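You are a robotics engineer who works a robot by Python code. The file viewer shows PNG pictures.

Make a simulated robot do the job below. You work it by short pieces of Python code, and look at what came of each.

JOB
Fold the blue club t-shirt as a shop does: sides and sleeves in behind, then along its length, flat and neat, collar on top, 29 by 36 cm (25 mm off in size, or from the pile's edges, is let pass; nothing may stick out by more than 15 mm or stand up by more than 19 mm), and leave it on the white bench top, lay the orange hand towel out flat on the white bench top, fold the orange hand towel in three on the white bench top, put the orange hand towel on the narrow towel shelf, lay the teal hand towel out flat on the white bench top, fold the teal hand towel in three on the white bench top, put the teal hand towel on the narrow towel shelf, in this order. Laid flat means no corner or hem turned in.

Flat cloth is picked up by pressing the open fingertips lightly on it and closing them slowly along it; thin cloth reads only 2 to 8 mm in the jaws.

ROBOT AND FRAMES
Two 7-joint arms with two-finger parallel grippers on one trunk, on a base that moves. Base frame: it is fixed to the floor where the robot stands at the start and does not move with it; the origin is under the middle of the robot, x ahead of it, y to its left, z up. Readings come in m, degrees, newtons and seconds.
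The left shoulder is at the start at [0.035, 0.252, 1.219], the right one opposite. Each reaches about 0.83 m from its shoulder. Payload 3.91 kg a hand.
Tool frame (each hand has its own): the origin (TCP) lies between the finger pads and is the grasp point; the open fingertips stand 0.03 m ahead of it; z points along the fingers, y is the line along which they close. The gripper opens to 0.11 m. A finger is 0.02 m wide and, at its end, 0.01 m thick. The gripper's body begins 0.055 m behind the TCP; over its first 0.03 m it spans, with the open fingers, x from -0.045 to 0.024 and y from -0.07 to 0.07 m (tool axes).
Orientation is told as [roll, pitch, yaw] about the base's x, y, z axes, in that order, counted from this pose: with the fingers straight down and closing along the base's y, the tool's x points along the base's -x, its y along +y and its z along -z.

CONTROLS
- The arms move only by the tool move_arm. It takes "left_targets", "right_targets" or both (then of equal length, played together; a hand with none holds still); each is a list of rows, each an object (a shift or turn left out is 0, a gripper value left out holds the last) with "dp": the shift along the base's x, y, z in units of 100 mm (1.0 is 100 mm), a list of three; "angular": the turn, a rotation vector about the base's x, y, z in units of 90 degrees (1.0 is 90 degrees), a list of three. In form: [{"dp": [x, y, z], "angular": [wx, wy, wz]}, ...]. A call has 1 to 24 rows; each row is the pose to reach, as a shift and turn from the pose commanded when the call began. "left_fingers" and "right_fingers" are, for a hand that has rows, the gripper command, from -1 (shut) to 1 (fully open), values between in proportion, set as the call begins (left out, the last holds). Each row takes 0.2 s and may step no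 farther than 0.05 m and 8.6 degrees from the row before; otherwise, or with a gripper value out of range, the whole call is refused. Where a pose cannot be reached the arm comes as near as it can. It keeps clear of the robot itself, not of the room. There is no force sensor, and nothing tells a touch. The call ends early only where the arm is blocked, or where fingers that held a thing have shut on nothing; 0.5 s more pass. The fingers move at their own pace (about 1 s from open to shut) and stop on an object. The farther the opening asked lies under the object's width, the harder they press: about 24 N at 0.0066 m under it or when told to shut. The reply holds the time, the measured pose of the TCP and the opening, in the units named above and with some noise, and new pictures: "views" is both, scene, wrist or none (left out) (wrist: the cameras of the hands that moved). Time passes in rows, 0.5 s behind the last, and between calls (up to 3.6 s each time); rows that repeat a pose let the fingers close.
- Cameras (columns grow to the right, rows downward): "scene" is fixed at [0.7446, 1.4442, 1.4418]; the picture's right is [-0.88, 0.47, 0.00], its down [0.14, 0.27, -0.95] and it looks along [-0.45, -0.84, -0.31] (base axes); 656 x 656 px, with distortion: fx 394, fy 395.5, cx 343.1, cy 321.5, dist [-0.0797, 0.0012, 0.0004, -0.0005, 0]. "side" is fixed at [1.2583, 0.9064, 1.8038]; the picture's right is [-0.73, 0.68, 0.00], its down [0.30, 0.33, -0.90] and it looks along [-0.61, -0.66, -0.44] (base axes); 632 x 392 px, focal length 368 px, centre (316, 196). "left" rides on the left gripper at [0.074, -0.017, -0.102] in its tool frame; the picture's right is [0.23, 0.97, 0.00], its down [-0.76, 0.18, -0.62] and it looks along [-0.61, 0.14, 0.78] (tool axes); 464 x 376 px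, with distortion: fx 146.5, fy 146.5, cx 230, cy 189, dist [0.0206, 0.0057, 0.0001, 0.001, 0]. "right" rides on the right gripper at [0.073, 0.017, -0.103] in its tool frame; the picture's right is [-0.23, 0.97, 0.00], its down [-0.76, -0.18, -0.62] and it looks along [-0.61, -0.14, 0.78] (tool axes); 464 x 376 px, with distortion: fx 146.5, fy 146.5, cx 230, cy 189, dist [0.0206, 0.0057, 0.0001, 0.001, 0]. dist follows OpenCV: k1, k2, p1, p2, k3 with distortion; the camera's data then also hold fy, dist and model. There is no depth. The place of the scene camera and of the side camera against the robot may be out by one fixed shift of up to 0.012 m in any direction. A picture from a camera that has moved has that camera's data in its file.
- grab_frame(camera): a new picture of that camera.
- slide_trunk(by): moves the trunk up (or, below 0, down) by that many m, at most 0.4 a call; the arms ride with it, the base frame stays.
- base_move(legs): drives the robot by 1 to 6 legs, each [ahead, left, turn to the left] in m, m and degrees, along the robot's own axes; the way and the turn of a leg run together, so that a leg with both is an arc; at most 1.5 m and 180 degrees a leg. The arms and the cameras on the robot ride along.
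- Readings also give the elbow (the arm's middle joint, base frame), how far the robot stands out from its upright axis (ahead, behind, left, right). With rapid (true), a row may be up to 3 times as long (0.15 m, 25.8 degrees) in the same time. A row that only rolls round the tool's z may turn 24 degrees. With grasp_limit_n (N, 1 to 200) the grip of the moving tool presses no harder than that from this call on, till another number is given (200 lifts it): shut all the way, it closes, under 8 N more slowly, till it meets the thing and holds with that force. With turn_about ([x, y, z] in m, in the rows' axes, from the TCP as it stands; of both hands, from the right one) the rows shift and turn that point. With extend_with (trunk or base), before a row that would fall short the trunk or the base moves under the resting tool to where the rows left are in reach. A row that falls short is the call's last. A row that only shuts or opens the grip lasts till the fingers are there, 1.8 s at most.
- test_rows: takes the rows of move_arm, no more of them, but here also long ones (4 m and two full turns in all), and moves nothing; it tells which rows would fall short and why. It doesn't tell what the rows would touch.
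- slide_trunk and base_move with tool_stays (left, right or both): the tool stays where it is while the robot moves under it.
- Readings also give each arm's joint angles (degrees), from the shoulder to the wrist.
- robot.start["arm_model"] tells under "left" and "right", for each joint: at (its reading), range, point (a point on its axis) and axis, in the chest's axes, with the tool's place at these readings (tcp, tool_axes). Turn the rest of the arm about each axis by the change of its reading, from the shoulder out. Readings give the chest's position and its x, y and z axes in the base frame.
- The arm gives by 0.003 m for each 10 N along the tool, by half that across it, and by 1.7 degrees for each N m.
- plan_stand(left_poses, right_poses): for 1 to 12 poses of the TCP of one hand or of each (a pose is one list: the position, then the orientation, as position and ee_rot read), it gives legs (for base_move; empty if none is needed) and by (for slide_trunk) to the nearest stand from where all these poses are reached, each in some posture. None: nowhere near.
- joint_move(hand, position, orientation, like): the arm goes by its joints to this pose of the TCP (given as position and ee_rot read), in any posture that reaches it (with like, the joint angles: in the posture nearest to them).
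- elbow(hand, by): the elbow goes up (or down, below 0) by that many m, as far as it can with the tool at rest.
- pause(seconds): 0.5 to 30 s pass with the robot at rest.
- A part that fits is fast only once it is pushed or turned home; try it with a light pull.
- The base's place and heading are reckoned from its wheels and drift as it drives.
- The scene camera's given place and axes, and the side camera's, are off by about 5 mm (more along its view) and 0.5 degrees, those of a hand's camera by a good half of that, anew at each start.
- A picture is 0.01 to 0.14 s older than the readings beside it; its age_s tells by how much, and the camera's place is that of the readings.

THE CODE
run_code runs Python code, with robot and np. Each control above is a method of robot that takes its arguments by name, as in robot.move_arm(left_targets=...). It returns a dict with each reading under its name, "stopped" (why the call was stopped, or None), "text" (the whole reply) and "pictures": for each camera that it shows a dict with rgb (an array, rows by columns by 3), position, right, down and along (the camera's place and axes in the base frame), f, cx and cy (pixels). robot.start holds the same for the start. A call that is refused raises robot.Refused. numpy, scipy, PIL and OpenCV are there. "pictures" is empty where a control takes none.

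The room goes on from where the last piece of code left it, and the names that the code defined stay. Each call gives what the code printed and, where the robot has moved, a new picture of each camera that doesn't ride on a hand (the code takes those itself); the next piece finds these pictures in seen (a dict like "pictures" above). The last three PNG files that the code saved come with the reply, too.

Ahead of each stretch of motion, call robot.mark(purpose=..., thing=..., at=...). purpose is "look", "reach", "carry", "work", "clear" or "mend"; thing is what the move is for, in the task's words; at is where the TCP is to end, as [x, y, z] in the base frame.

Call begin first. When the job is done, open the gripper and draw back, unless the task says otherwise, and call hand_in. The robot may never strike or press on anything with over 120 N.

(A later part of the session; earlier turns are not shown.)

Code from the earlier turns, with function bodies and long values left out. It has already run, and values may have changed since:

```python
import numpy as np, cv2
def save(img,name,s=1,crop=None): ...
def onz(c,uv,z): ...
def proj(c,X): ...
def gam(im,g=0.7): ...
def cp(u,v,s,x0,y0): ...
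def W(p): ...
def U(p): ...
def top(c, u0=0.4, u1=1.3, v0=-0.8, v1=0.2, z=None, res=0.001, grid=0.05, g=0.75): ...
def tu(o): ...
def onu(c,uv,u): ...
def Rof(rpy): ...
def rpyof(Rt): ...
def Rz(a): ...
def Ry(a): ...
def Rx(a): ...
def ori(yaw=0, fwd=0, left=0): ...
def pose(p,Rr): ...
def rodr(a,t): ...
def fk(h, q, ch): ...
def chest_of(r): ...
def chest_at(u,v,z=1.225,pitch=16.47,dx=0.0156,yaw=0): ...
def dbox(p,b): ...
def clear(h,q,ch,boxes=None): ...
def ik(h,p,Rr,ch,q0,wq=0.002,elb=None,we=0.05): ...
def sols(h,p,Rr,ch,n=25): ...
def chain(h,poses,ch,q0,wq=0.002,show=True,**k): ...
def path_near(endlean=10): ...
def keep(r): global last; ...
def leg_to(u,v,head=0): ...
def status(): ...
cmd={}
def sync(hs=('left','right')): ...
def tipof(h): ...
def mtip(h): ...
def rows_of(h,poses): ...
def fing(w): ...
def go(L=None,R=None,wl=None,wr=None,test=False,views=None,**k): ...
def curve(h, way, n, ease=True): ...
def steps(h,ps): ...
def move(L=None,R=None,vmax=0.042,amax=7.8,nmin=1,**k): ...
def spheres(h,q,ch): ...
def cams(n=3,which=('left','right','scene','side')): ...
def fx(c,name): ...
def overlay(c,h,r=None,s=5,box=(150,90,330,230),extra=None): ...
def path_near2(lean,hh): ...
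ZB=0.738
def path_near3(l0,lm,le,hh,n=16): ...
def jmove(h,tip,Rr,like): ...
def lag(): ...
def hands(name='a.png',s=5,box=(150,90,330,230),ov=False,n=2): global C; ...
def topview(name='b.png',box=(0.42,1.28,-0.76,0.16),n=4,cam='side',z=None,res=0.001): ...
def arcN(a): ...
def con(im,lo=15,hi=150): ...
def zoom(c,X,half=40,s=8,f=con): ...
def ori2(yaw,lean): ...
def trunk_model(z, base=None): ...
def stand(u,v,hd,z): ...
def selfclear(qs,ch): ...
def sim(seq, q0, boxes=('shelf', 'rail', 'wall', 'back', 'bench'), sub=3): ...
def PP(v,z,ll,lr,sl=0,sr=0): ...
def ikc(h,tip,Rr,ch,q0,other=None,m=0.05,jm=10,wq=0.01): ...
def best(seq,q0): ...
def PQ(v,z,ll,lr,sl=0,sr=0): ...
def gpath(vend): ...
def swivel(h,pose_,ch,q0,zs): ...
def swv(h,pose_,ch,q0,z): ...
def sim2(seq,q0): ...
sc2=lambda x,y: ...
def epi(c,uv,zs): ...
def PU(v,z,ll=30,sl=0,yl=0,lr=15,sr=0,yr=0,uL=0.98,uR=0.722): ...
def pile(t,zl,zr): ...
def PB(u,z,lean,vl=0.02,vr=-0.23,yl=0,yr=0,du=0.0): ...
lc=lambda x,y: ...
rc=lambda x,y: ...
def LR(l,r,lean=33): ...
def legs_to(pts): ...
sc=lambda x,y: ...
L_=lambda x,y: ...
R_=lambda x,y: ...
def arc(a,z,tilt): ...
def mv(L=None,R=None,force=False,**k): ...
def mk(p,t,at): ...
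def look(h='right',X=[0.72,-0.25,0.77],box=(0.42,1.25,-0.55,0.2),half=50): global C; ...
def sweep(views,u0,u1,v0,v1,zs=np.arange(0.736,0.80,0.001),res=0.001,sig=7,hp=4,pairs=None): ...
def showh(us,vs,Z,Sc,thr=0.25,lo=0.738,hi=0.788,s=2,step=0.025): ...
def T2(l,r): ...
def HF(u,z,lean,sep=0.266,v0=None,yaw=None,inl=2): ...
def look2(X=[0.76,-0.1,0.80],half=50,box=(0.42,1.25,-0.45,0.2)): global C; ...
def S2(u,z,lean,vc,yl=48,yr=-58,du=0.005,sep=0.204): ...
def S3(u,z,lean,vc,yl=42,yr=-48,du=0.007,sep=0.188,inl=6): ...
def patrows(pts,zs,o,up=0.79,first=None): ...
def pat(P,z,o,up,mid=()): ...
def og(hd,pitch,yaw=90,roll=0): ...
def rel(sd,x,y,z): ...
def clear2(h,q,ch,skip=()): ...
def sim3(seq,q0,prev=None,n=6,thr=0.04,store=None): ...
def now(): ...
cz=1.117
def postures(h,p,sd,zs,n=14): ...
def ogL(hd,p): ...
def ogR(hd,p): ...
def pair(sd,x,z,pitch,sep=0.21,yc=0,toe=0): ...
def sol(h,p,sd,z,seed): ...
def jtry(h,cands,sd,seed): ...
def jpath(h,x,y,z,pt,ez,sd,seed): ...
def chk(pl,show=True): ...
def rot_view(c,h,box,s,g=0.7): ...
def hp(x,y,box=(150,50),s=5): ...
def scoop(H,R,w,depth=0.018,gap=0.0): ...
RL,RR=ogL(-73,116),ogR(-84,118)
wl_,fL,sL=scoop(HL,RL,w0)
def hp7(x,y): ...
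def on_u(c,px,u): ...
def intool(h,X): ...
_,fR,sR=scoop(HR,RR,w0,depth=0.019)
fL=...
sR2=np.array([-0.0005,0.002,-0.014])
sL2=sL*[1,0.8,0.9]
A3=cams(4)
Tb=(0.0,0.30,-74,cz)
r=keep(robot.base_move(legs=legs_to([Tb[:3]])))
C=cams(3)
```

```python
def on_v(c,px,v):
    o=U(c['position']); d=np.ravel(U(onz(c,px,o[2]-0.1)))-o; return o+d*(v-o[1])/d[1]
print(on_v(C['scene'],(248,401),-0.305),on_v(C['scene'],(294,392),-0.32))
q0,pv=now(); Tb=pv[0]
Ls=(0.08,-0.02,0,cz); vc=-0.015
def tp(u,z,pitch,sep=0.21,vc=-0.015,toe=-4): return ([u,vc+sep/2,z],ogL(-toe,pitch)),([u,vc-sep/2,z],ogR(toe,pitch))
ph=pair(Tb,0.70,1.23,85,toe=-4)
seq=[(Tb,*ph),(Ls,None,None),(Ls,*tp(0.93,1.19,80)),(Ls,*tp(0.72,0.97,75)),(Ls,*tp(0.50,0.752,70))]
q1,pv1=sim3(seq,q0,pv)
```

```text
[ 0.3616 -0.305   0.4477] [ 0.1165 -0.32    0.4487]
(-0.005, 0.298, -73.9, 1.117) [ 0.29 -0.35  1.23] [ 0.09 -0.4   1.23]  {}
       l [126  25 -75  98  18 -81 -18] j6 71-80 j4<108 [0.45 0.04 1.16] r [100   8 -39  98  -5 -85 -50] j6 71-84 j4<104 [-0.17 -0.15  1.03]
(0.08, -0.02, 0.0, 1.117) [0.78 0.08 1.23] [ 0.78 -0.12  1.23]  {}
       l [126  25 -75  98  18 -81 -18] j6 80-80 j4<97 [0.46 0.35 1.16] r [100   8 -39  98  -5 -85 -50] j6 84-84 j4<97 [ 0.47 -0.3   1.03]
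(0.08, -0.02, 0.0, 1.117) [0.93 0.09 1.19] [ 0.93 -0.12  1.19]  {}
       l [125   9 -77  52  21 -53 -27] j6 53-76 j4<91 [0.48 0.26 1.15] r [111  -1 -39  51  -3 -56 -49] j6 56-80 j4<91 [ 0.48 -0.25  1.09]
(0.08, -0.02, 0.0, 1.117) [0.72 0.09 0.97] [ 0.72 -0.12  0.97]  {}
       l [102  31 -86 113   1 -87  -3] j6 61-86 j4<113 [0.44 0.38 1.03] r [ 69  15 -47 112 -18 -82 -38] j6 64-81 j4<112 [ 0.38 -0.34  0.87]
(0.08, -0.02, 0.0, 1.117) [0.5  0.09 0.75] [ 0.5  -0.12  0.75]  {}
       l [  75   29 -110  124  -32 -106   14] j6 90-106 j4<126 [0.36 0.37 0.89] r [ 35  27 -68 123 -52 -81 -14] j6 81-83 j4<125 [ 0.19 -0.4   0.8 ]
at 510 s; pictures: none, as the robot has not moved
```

```python
mk('carry','orange hand towel',[0.78,-0.02,1.22])
r=mv(L=[ph[0]],R=[ph[1]])
if r:
    r=keep(robot.base_move(legs=legs_to([Ls[:3]]))); sync(); print(r['stopped']); status()
    C=cams(3)
    save(np.hstack([zoom(C['side'],[0.75,-0.02,0.95],100,4),zoom(C['scene'],[0.75,-0.02,0.95],100,4)]),'b.png')
    save(gam(np.hstack([C['left']['rgb'],C['right']['rgb']]),0.7),'a.png',2)
```

```text
rows 12 ok True err 0.0 {'left': ([126, 37, 96, 109, 60, 82, 34], [126, 24, -74, 98, 17, -82, -18]), 'right': ([100, 10, 68, 105, 77, 85, 51], [100, 8, -37, 98, -5, -85, -51])} {}
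None
t 518.6 base [ 0.0952 -0.0115] 0.8 chest [ 0.1434 -0.0115  1.1166] pitch 29.3
left tip [0.79   0.099  1.2293] rpy [ 85.1   0.  -85.2] w 0.0026 [125.  24. -73.  98.  16. -82. -20.] elb [0.47 0.35 1.15] ('back', 0.524)
right tip [ 0.7928 -0.1111  1.2294] rpy [-85.1  -0.1  86.7] w 0.003 [ 99.   6. -35.  99.  -7. -85. -53.] elb [ 0.49 -0.28  1.01] ('shelf', 0.207)
crop 130 170 4
crop 45 234 4
at 521 s; pictures: scene, side, b.png, a.png
```

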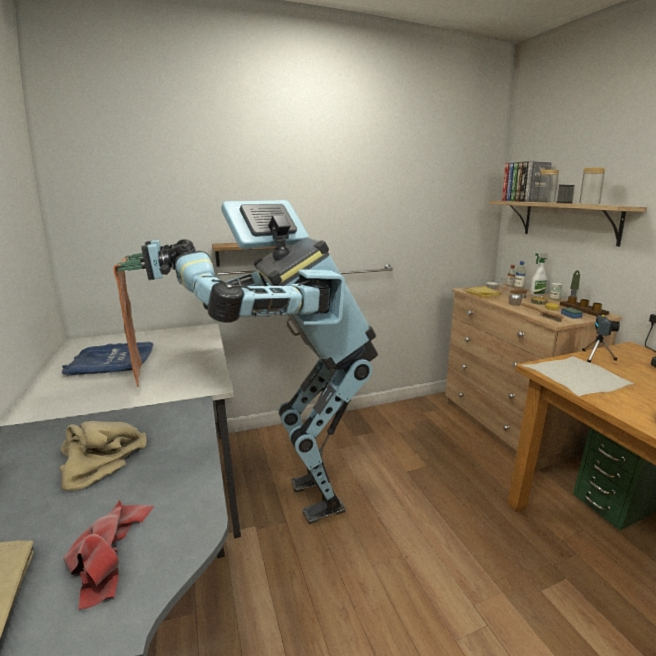

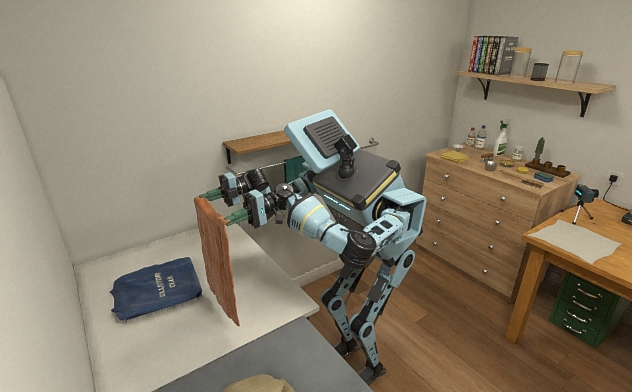

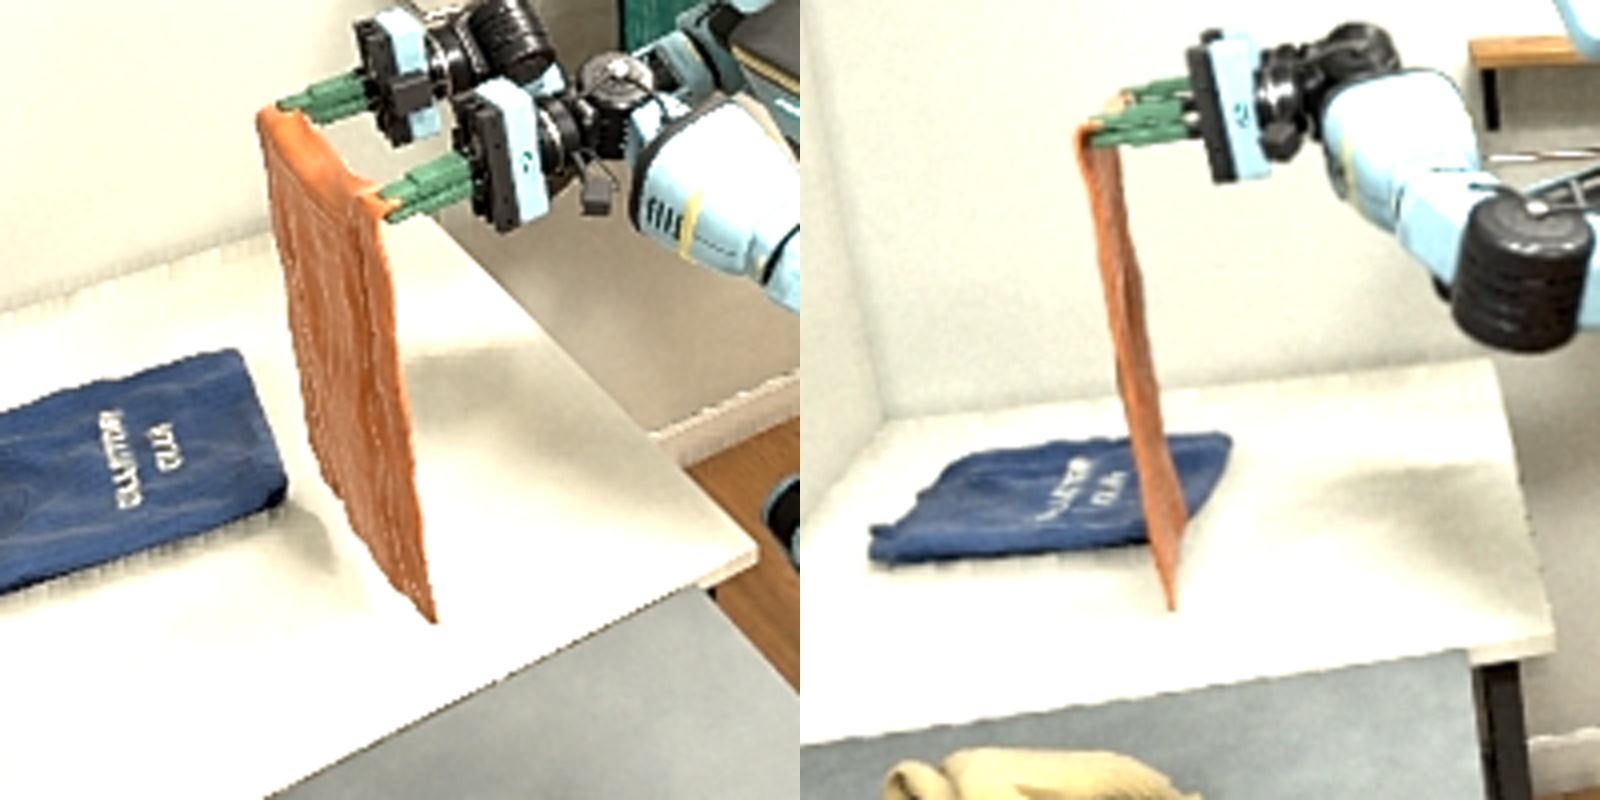

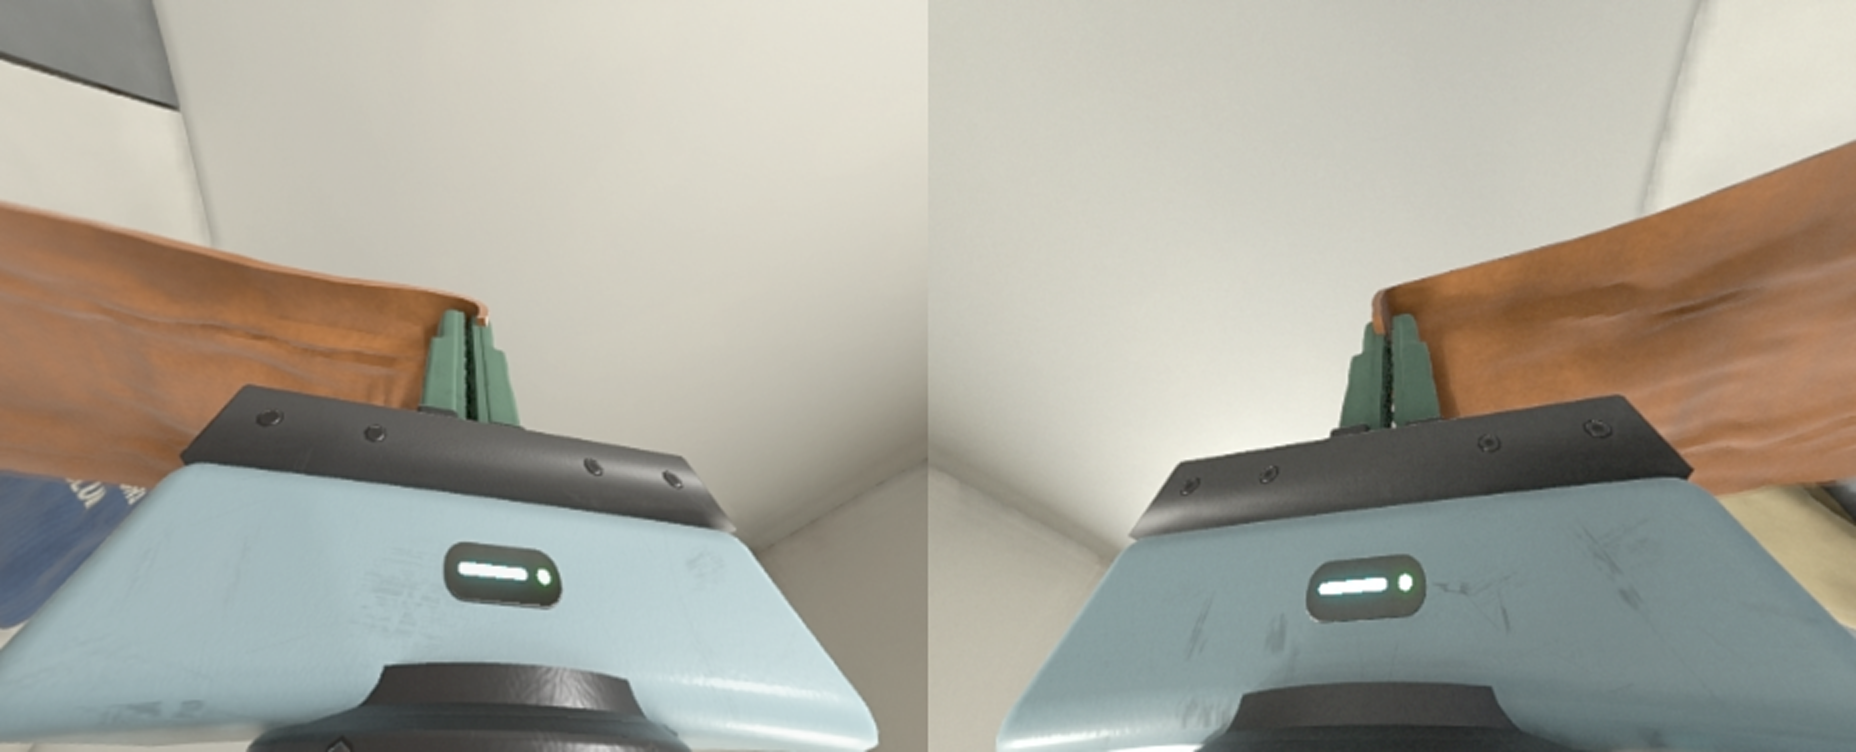

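```python
def ovl(c,pts,X,half,s):
    uv0=proj(c,W(X))[0]; x0=int(np.clip(uv0[0]-half,0,c['rgb'].shape[1]-2*half)); y0=int(np.clip(uv0[1]-half,0,c['rgb'].shape[0]-2*half))
    im=cv2.resize(con(c['rgb'][y0:y0+2*half,x0:x0+2*half]),None,fx=s,fy=s,interpolation=cv2.INTER_CUBIC).copy()
    for p in pts:
        uv=(proj(c,W(p))[0]-[x0,y0]+.5)*s; cv2.circle(im,(int(uv[0]),int(uv[1])),4,(255,0,255),1)
    return im
pts=[mtip(h)-cmd[h][1][:,2]*d for h in('left','right') for d in(0,0.085)]
save(np.hstack([ovl(C[c],pts,[0.76,0,1.23],35,12) for c in('side','scene')]),'a.png')
print('bench corner',U(onz(C['side'],cp(757,546,4,130,170),ZB)))
```

```text
bench corner [0.4571 0.1366 0.738 ]
at 521 s; pictures: a.png
```

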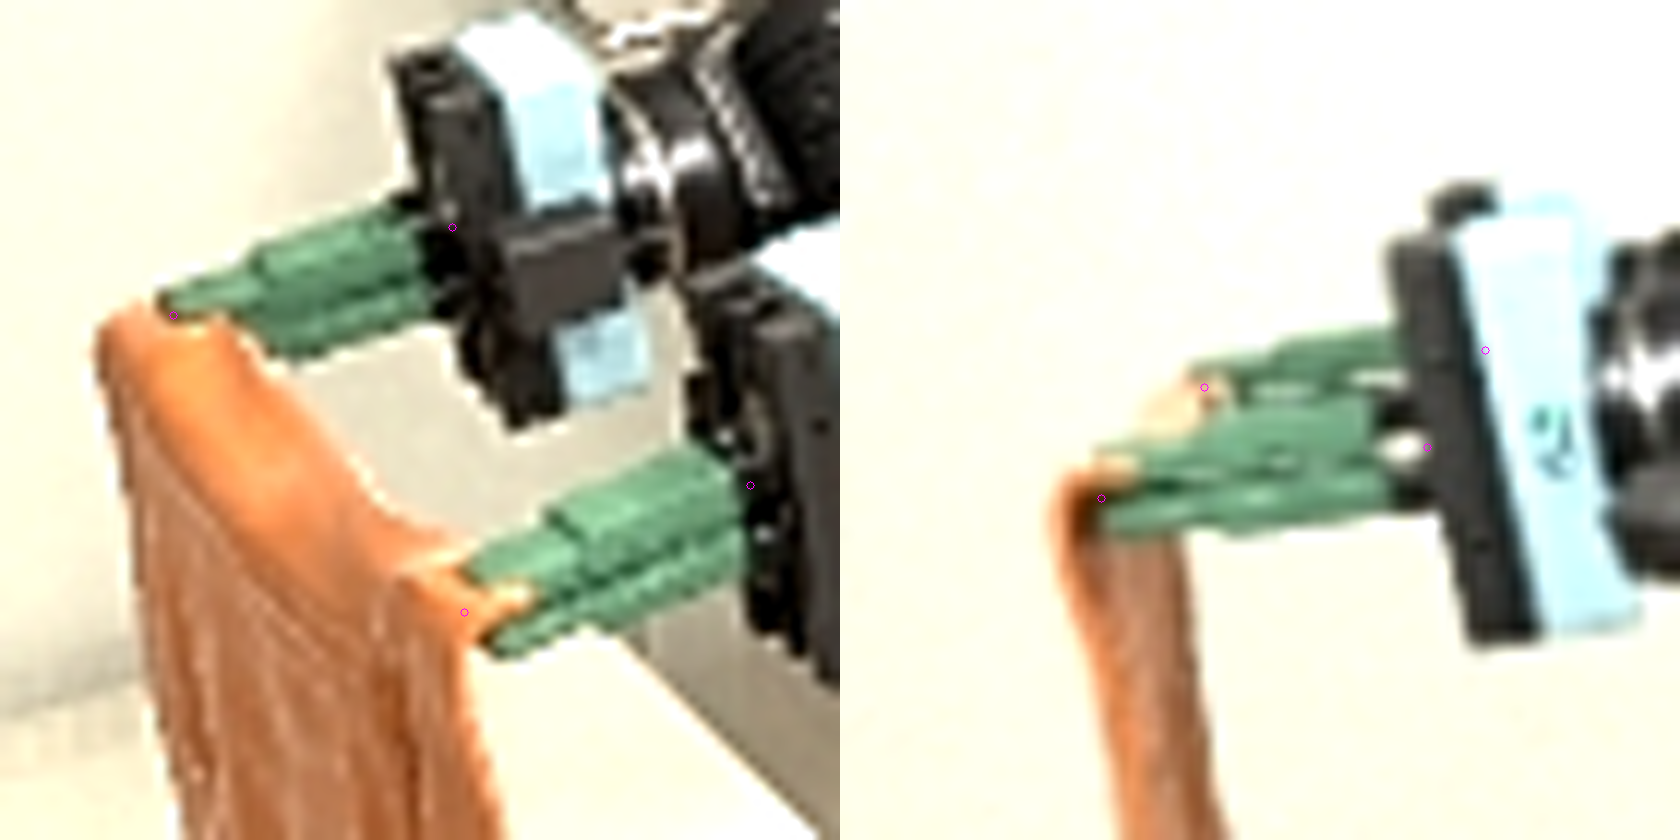

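```python
def tp(u,z,pitch,sep=0.21,vc=-0.012,toe=-4,dz=0.002): return ([u,vc+sep/2,z],ogL(-toe,pitch)),([u,vc-sep/2,z+dz],ogR(toe,pitch))
def mvp(ps,**k): return mv(L=[p[0] for p in ps],R=[p[1] for p in ps],**k)
mk('carry','orange hand towel (lay it out flat)',[0.47,-0.012,0.765])
r=mvp([tp(0.90,1.215,82),tp(0.965,1.185,80)],vmax=0.03)
if r: r=mvp([tp(0.915,1.145,80),tp(0.80,1.035,77),tp(0.68,0.915,73),tp(0.58,0.815,70)],vmax=0.035)
lag(); C=cams(3); status()
save(np.hstack([zoom(C['side'],[0.70,-0.02,0.8],80,5),zoom(C['scene'],[0.70,-0.02,0.8],80,5)]),'b.png')
save(top(C['side'],0.42,1.05,-0.30,0.18),'a.png',1.5)
```

```text
rows 8 ok True err 0.0 {'left': ([125, 22, 74, 94, 21, 79, 32], [125, 2, -74, 38, 21, -46, -32]), 'right': ([113, 6, 35, 94, 7, 82, 53], [113, -3, -35, 43, -5, -51, -51])} {'lchest': 0.03, 'lhead': 0.025, 'rchest': 0.034, 'rhead': 0.037}
rows 19 ok True err 0.0 {'left': ([122, 30, 96, 126, 22, 100, 29], [80, 30, -96, 126, -22, -100, 4]), 'right': ([109, 22, 55, 127, 40, 82, 51], [40, 22, -55, 127, -40, -80, -29])} {'lbenchH': 0.037, 'rbenchH': 0.039}
l cmd [0.58  0.093 0.815] meas [0.5786 0.0924 0.8154] w 0.0026 | r cmd [ 0.58  -0.117  0.817] meas [ 0.5784 -0.117   0.8171] w 0.0030
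t 528.6 base [ 0.0949 -0.0113] 0.8 chest [ 0.1429 -0.0111  1.1164] pitch 29.3
left tip [0.5786 0.0924 0.8154] rpy [ 70.1   0.1 -86.2] w 0.0026 [  83.   30.  -99.  126.  -21. -101.    6.] elb [0.4  0.38 0.92] ('shelf', 0.627)
right tip [ 0.5784 -0.117   0.8171] rpy [-70.   -0.1  86. ] w 0.003 [ 40.  22. -55. 127. -40. -80. -29.] elb [ 0.24 -0.36  0.8 ] ('rail', 0.175)
crop 166 216 5
crop 84 289 5
at 529 s; pictures: scene, side, b.png, a.png
```

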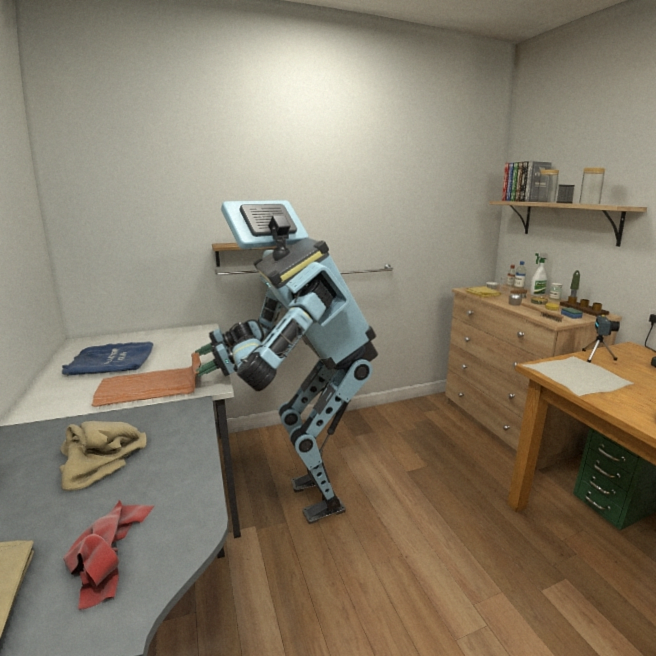

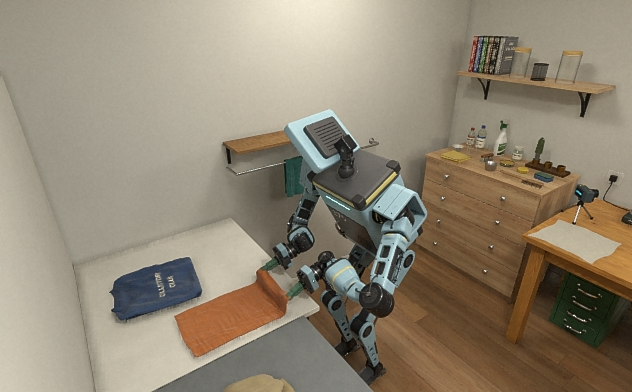

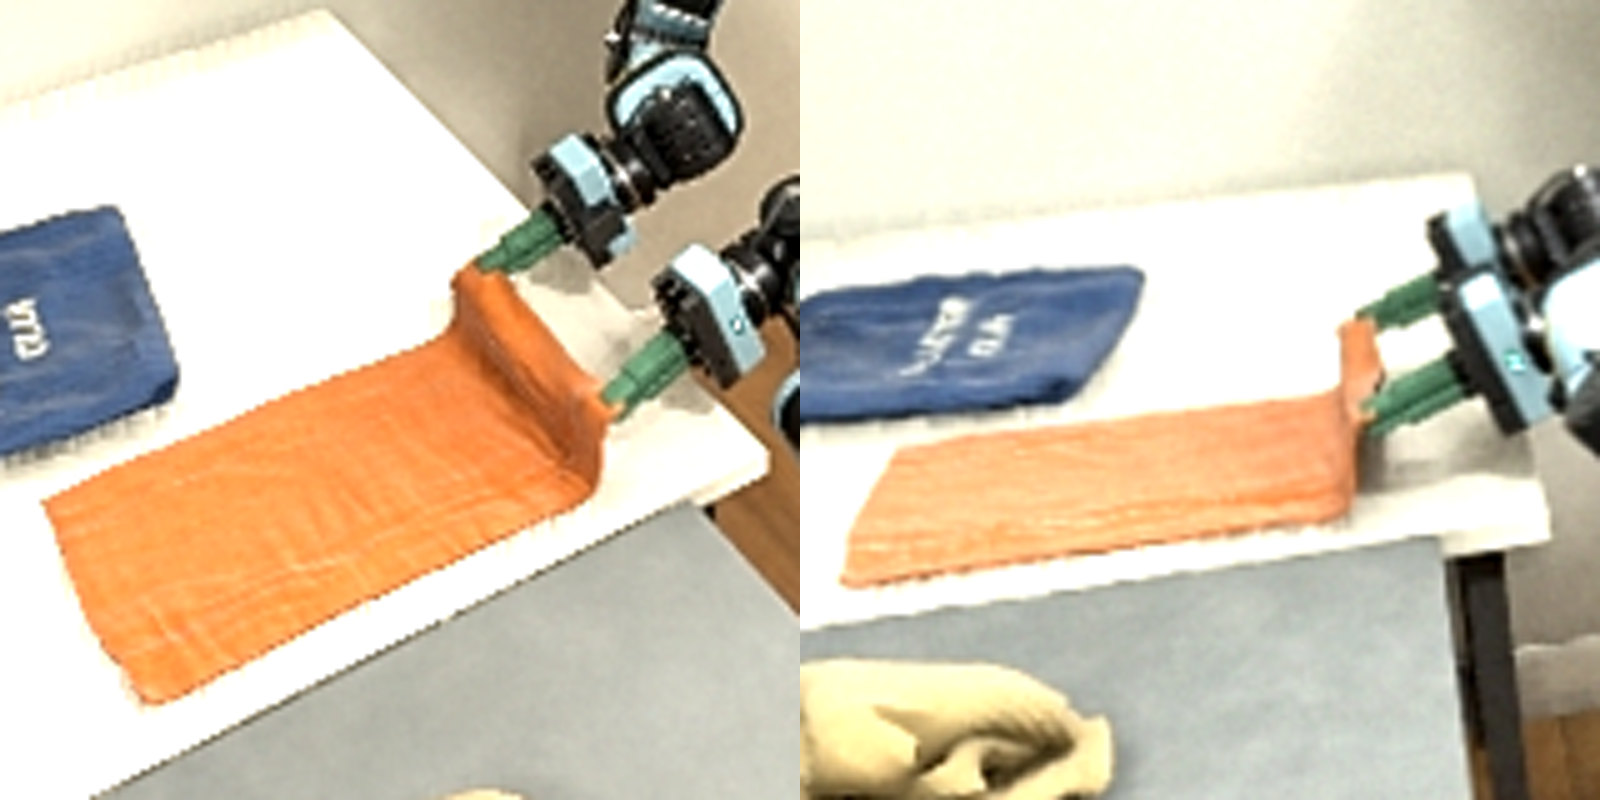

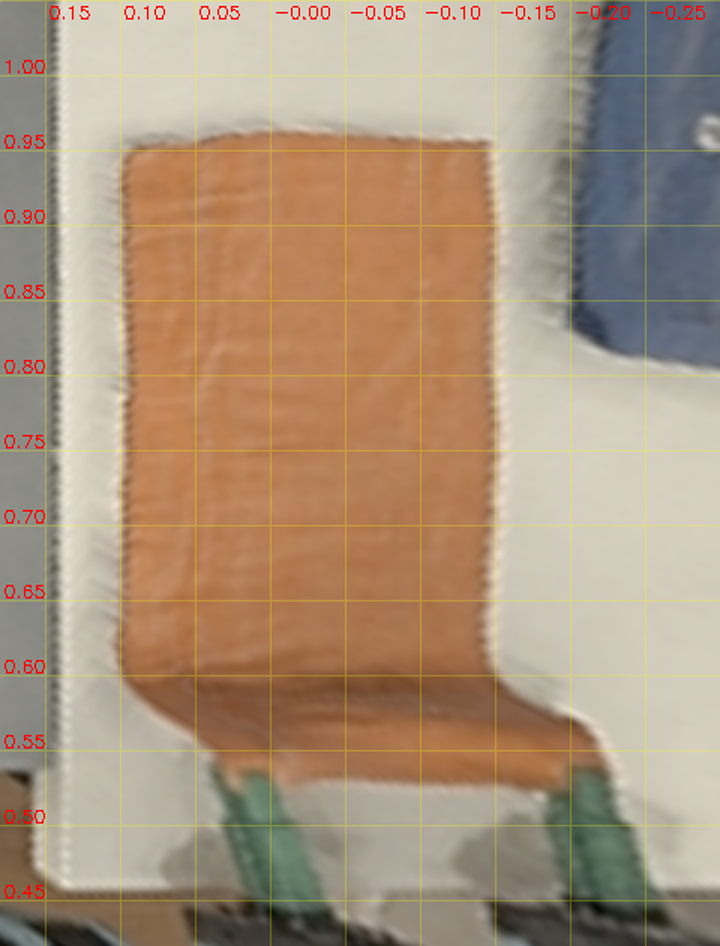

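```python
r=mvp([tp(0.53,0.773,68),tp(0.494,0.754,66)],vmax=0.03)
lag(); C=cams(3)
save(np.hstack([rot_view(C['left'],'left',(130,60,330,260),4.5),rot_view(C['right'],'right',(130,60,330,260),4.5)]),'c.png')
if r:
    mk('clear','orange hand towel',[0.42,-0.012,0.80])
    p=tp(0.494,0.757,66); r=go([p[0]],[p[1]],wl=0.012,wr=0.012)
    ps=[tp(0.482,0.758,66),tp(0.466,0.760,66),tp(0.455,0.775,66),tp(0.46,0.81,62)]
    if chk({'left':[p[0] for p in ps],'right':[p[1] for p in ps]}): r=go([p[0] for p in ps],[p[1] for p in ps])
lag(); C=cams(6); status()
save(np.hstack([zoom(C['side'],[0.70,-0.02,0.76],80,5),zoom(C['scene'],[0.70,-0.02,0.76],80,5)]),'b.png')
save(top(C['side'],0.42,1.05,-0.30,0.18),'a.png',1.5)
```

```text
rows 5 ok True err 0.0 {'left': ([81, 30, 107, 127, 30, 107, 11], [73, 29, -107, 127, -30, -107, 11]), 'right': ([38, 26, 62, 129, 51, 80, 28], [28, 26, -62, 129, -51, -80, -21])} {'lbenchH': 0.015, 'rbenchH': 0.017}
l cmd [0.494 0.093 0.754] meas [0.4927 0.0925 0.754 ] w 0.0026 | r cmd [ 0.494 -0.117  0.756] meas [ 0.4931 -0.117   0.7562] w 0.0030
rows 4 ok False err 0.0 {'left': ([70, 29, 107, 140, 37, 113, 7], [62, 29, -94, 140, -33, -113, -7]), 'right': ([27, 26, 65, 141, 56, 91, 33], [27, 23, -63, 141, -49, -91, -33])} {'lchest': 0.023, 'rchest': 0.014}
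l cmd [0.494 0.093 0.757] meas [0.4937 0.0919 0.7569] w 0.0126 | r cmd [ 0.494 -0.117  0.759] meas [ 0.4934 -0.1171  0.7592] w 0.0118
t 530.9 base [ 0.0949 -0.0113] 0.8 chest [ 0.1431 -0.0111  1.1165] pitch 29.3
left tip [0.4937 0.0919 0.7569] rpy [ 65.9  -0.  -86.2] w 0.0126 [  71.   29. -104.  128.  -31. -106.    8.] elb [0.35 0.38 0.87] ('rail', 0.629)
right tip [ 0.4934 -0.1171  0.7592] rpy [-66.1  -0.1  86. ] w 0.0118 [ 28.  26. -62. 129. -50. -81. -22.] elb [ 0.17 -0.38  0.79] ('rail', 0.156)
crop 166 223 5
crop 86 298 5
at 531 s; pictures: scene, side, c.png, b.png, a.png
```

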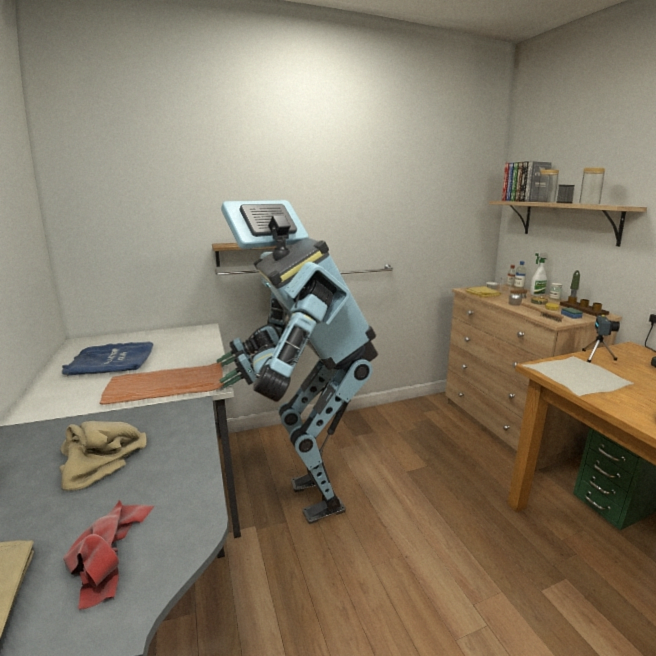

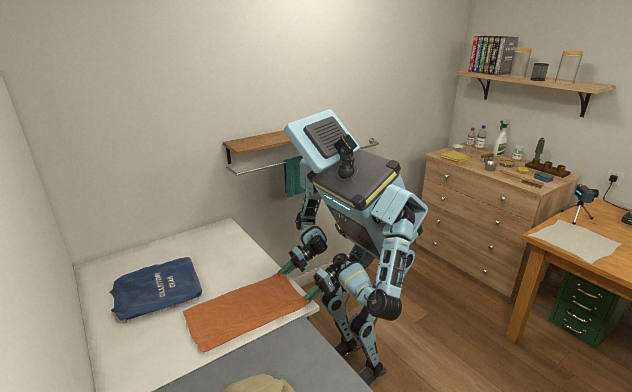

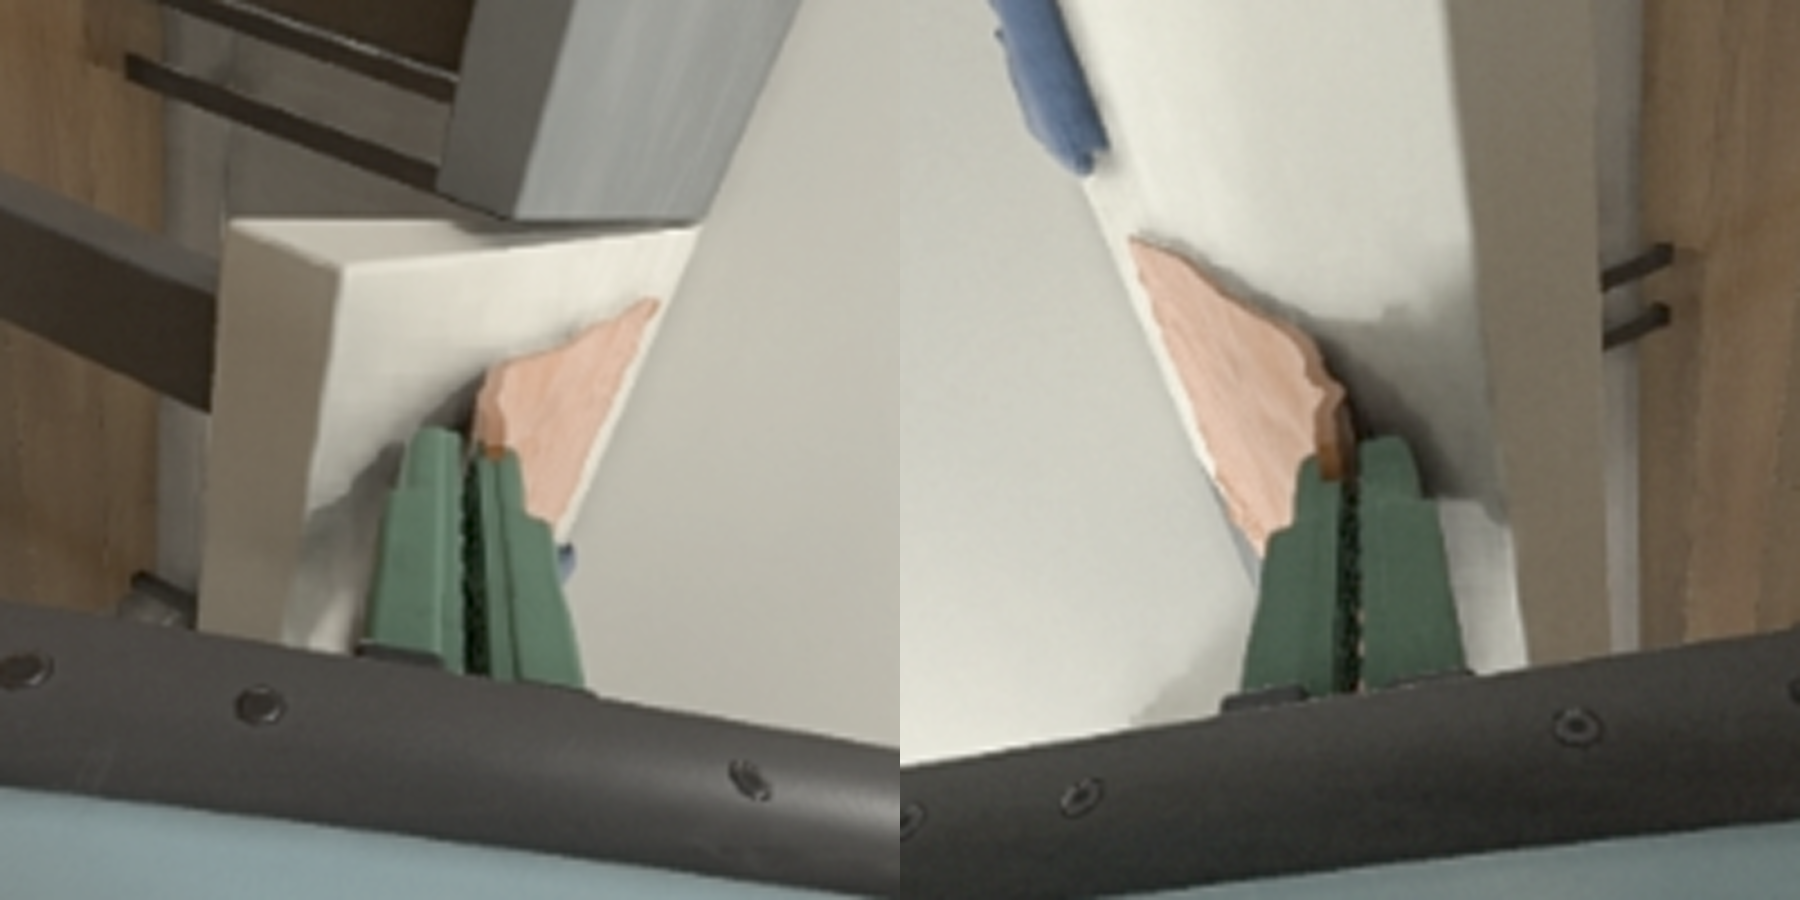

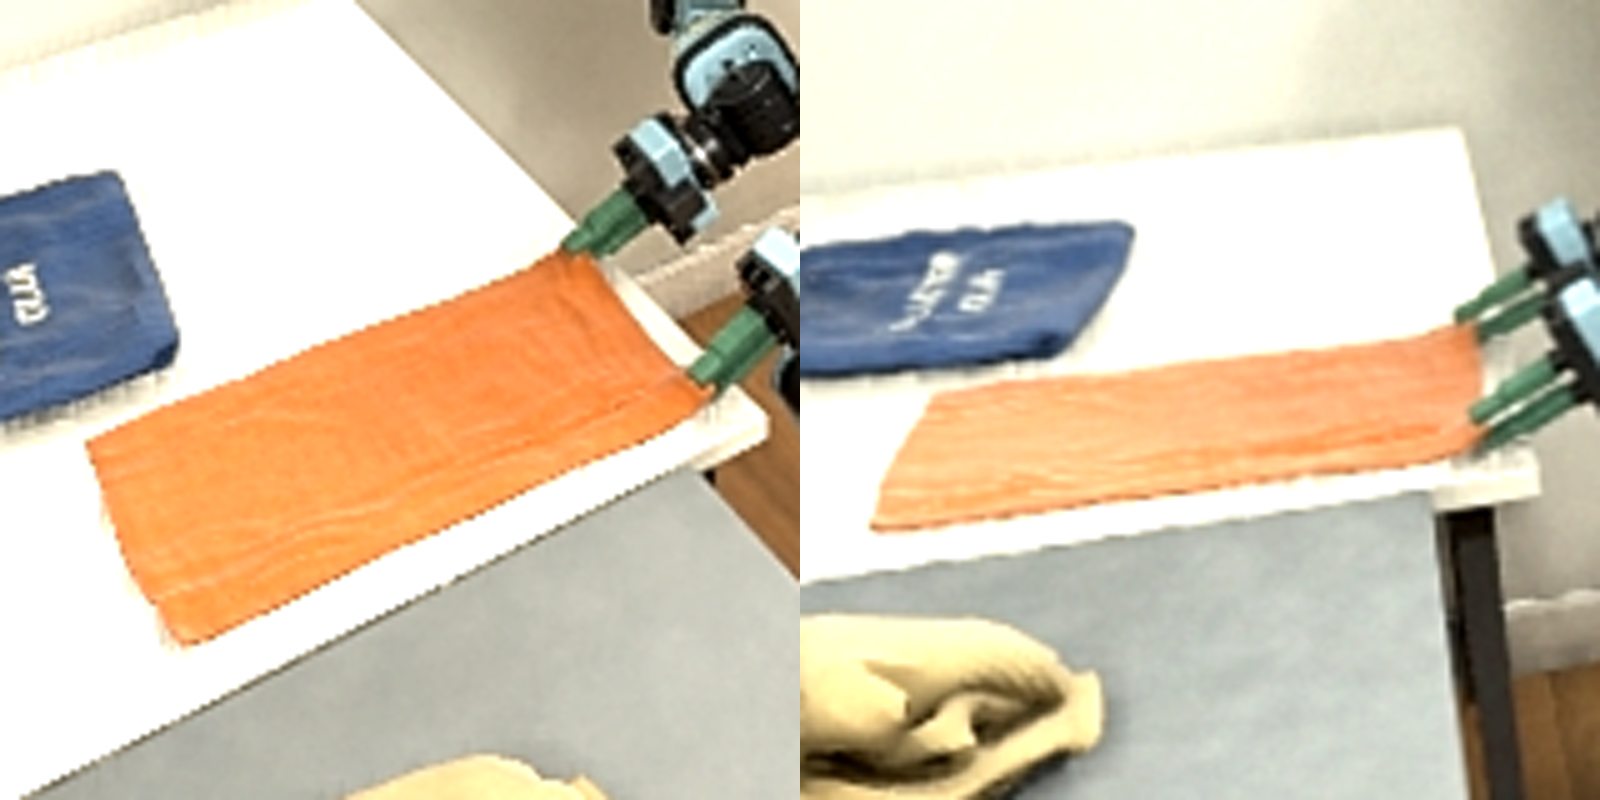

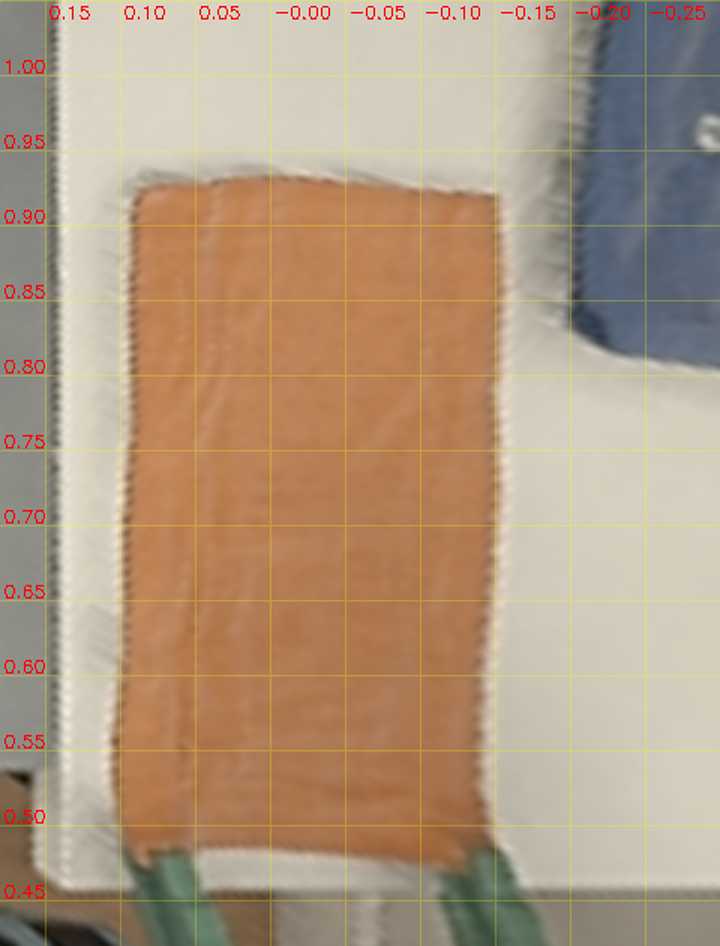

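```python
ps=[tp(0.483,0.758,63),tp(0.470,0.759,57),tp(0.462,0.768,50),tp(0.468,0.795,43),tp(0.49,0.825,38)]
if chk({'left':[p[0] for p in ps],'right':[p[1] for p in ps]}): r=go([p[0] for p in ps],[p[1] for p in ps])
lag(); C=cams(6); status()
save(np.hstack([zoom(C['side'],[0.70,-0.02,0.76],80,5),zoom(C['scene'],[0.70,-0.02,0.76],80,5)]),'b.png')
save(top(C['side'],0.42,1.05,-0.30,0.18),'a.png',1.5)
save(gam(np.hstack([C['left']['rgb'][:260],C['right']['rgb'][:260]]),0.7),'c.png',2)
```

```text
rows 5 ok False err 0.0006 {'left': ([88, 30, 103, 141, 29, 113, 13], [88, 29, -88, 140, 24, -112, 9]), 'right': ([33, 25, 62, 142, 48, 113, 58], [33, 3, -41, 142, -23, -113, -58])} {'rchest': 0.023}
l cmd [0.494 0.093 0.757] meas [0.4937 0.0919 0.7569] w 0.0126 | r cmd [ 0.494 -0.117  0.759] meas [ 0.4934 -0.1171  0.7592] w 0.0118
t 530.9 base [ 0.0949 -0.0113] 0.8 chest [ 0.1431 -0.0111  1.1165] pitch 29.3
left tip [0.4937 0.0919 0.7569] rpy [ 65.9  -0.  -86.2] w 0.0126 [  71.   29. -104.  128.  -31. -106.    8.] elb [0.35 0.38 0.87] ('rail', 0.629)
right tip [ 0.4934 -0.1171  0.7592] rpy [-66.1  -0.1  86. ] w 0.0118 [ 28.  26. -62. 129. -50. -81. -22.] elb [ 0.17 -0.38  0.79] ('rail', 0.156)
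crop 166 223 5
crop 86 298 5
at 531 s; pictures: b.png, a.png, c.png
```

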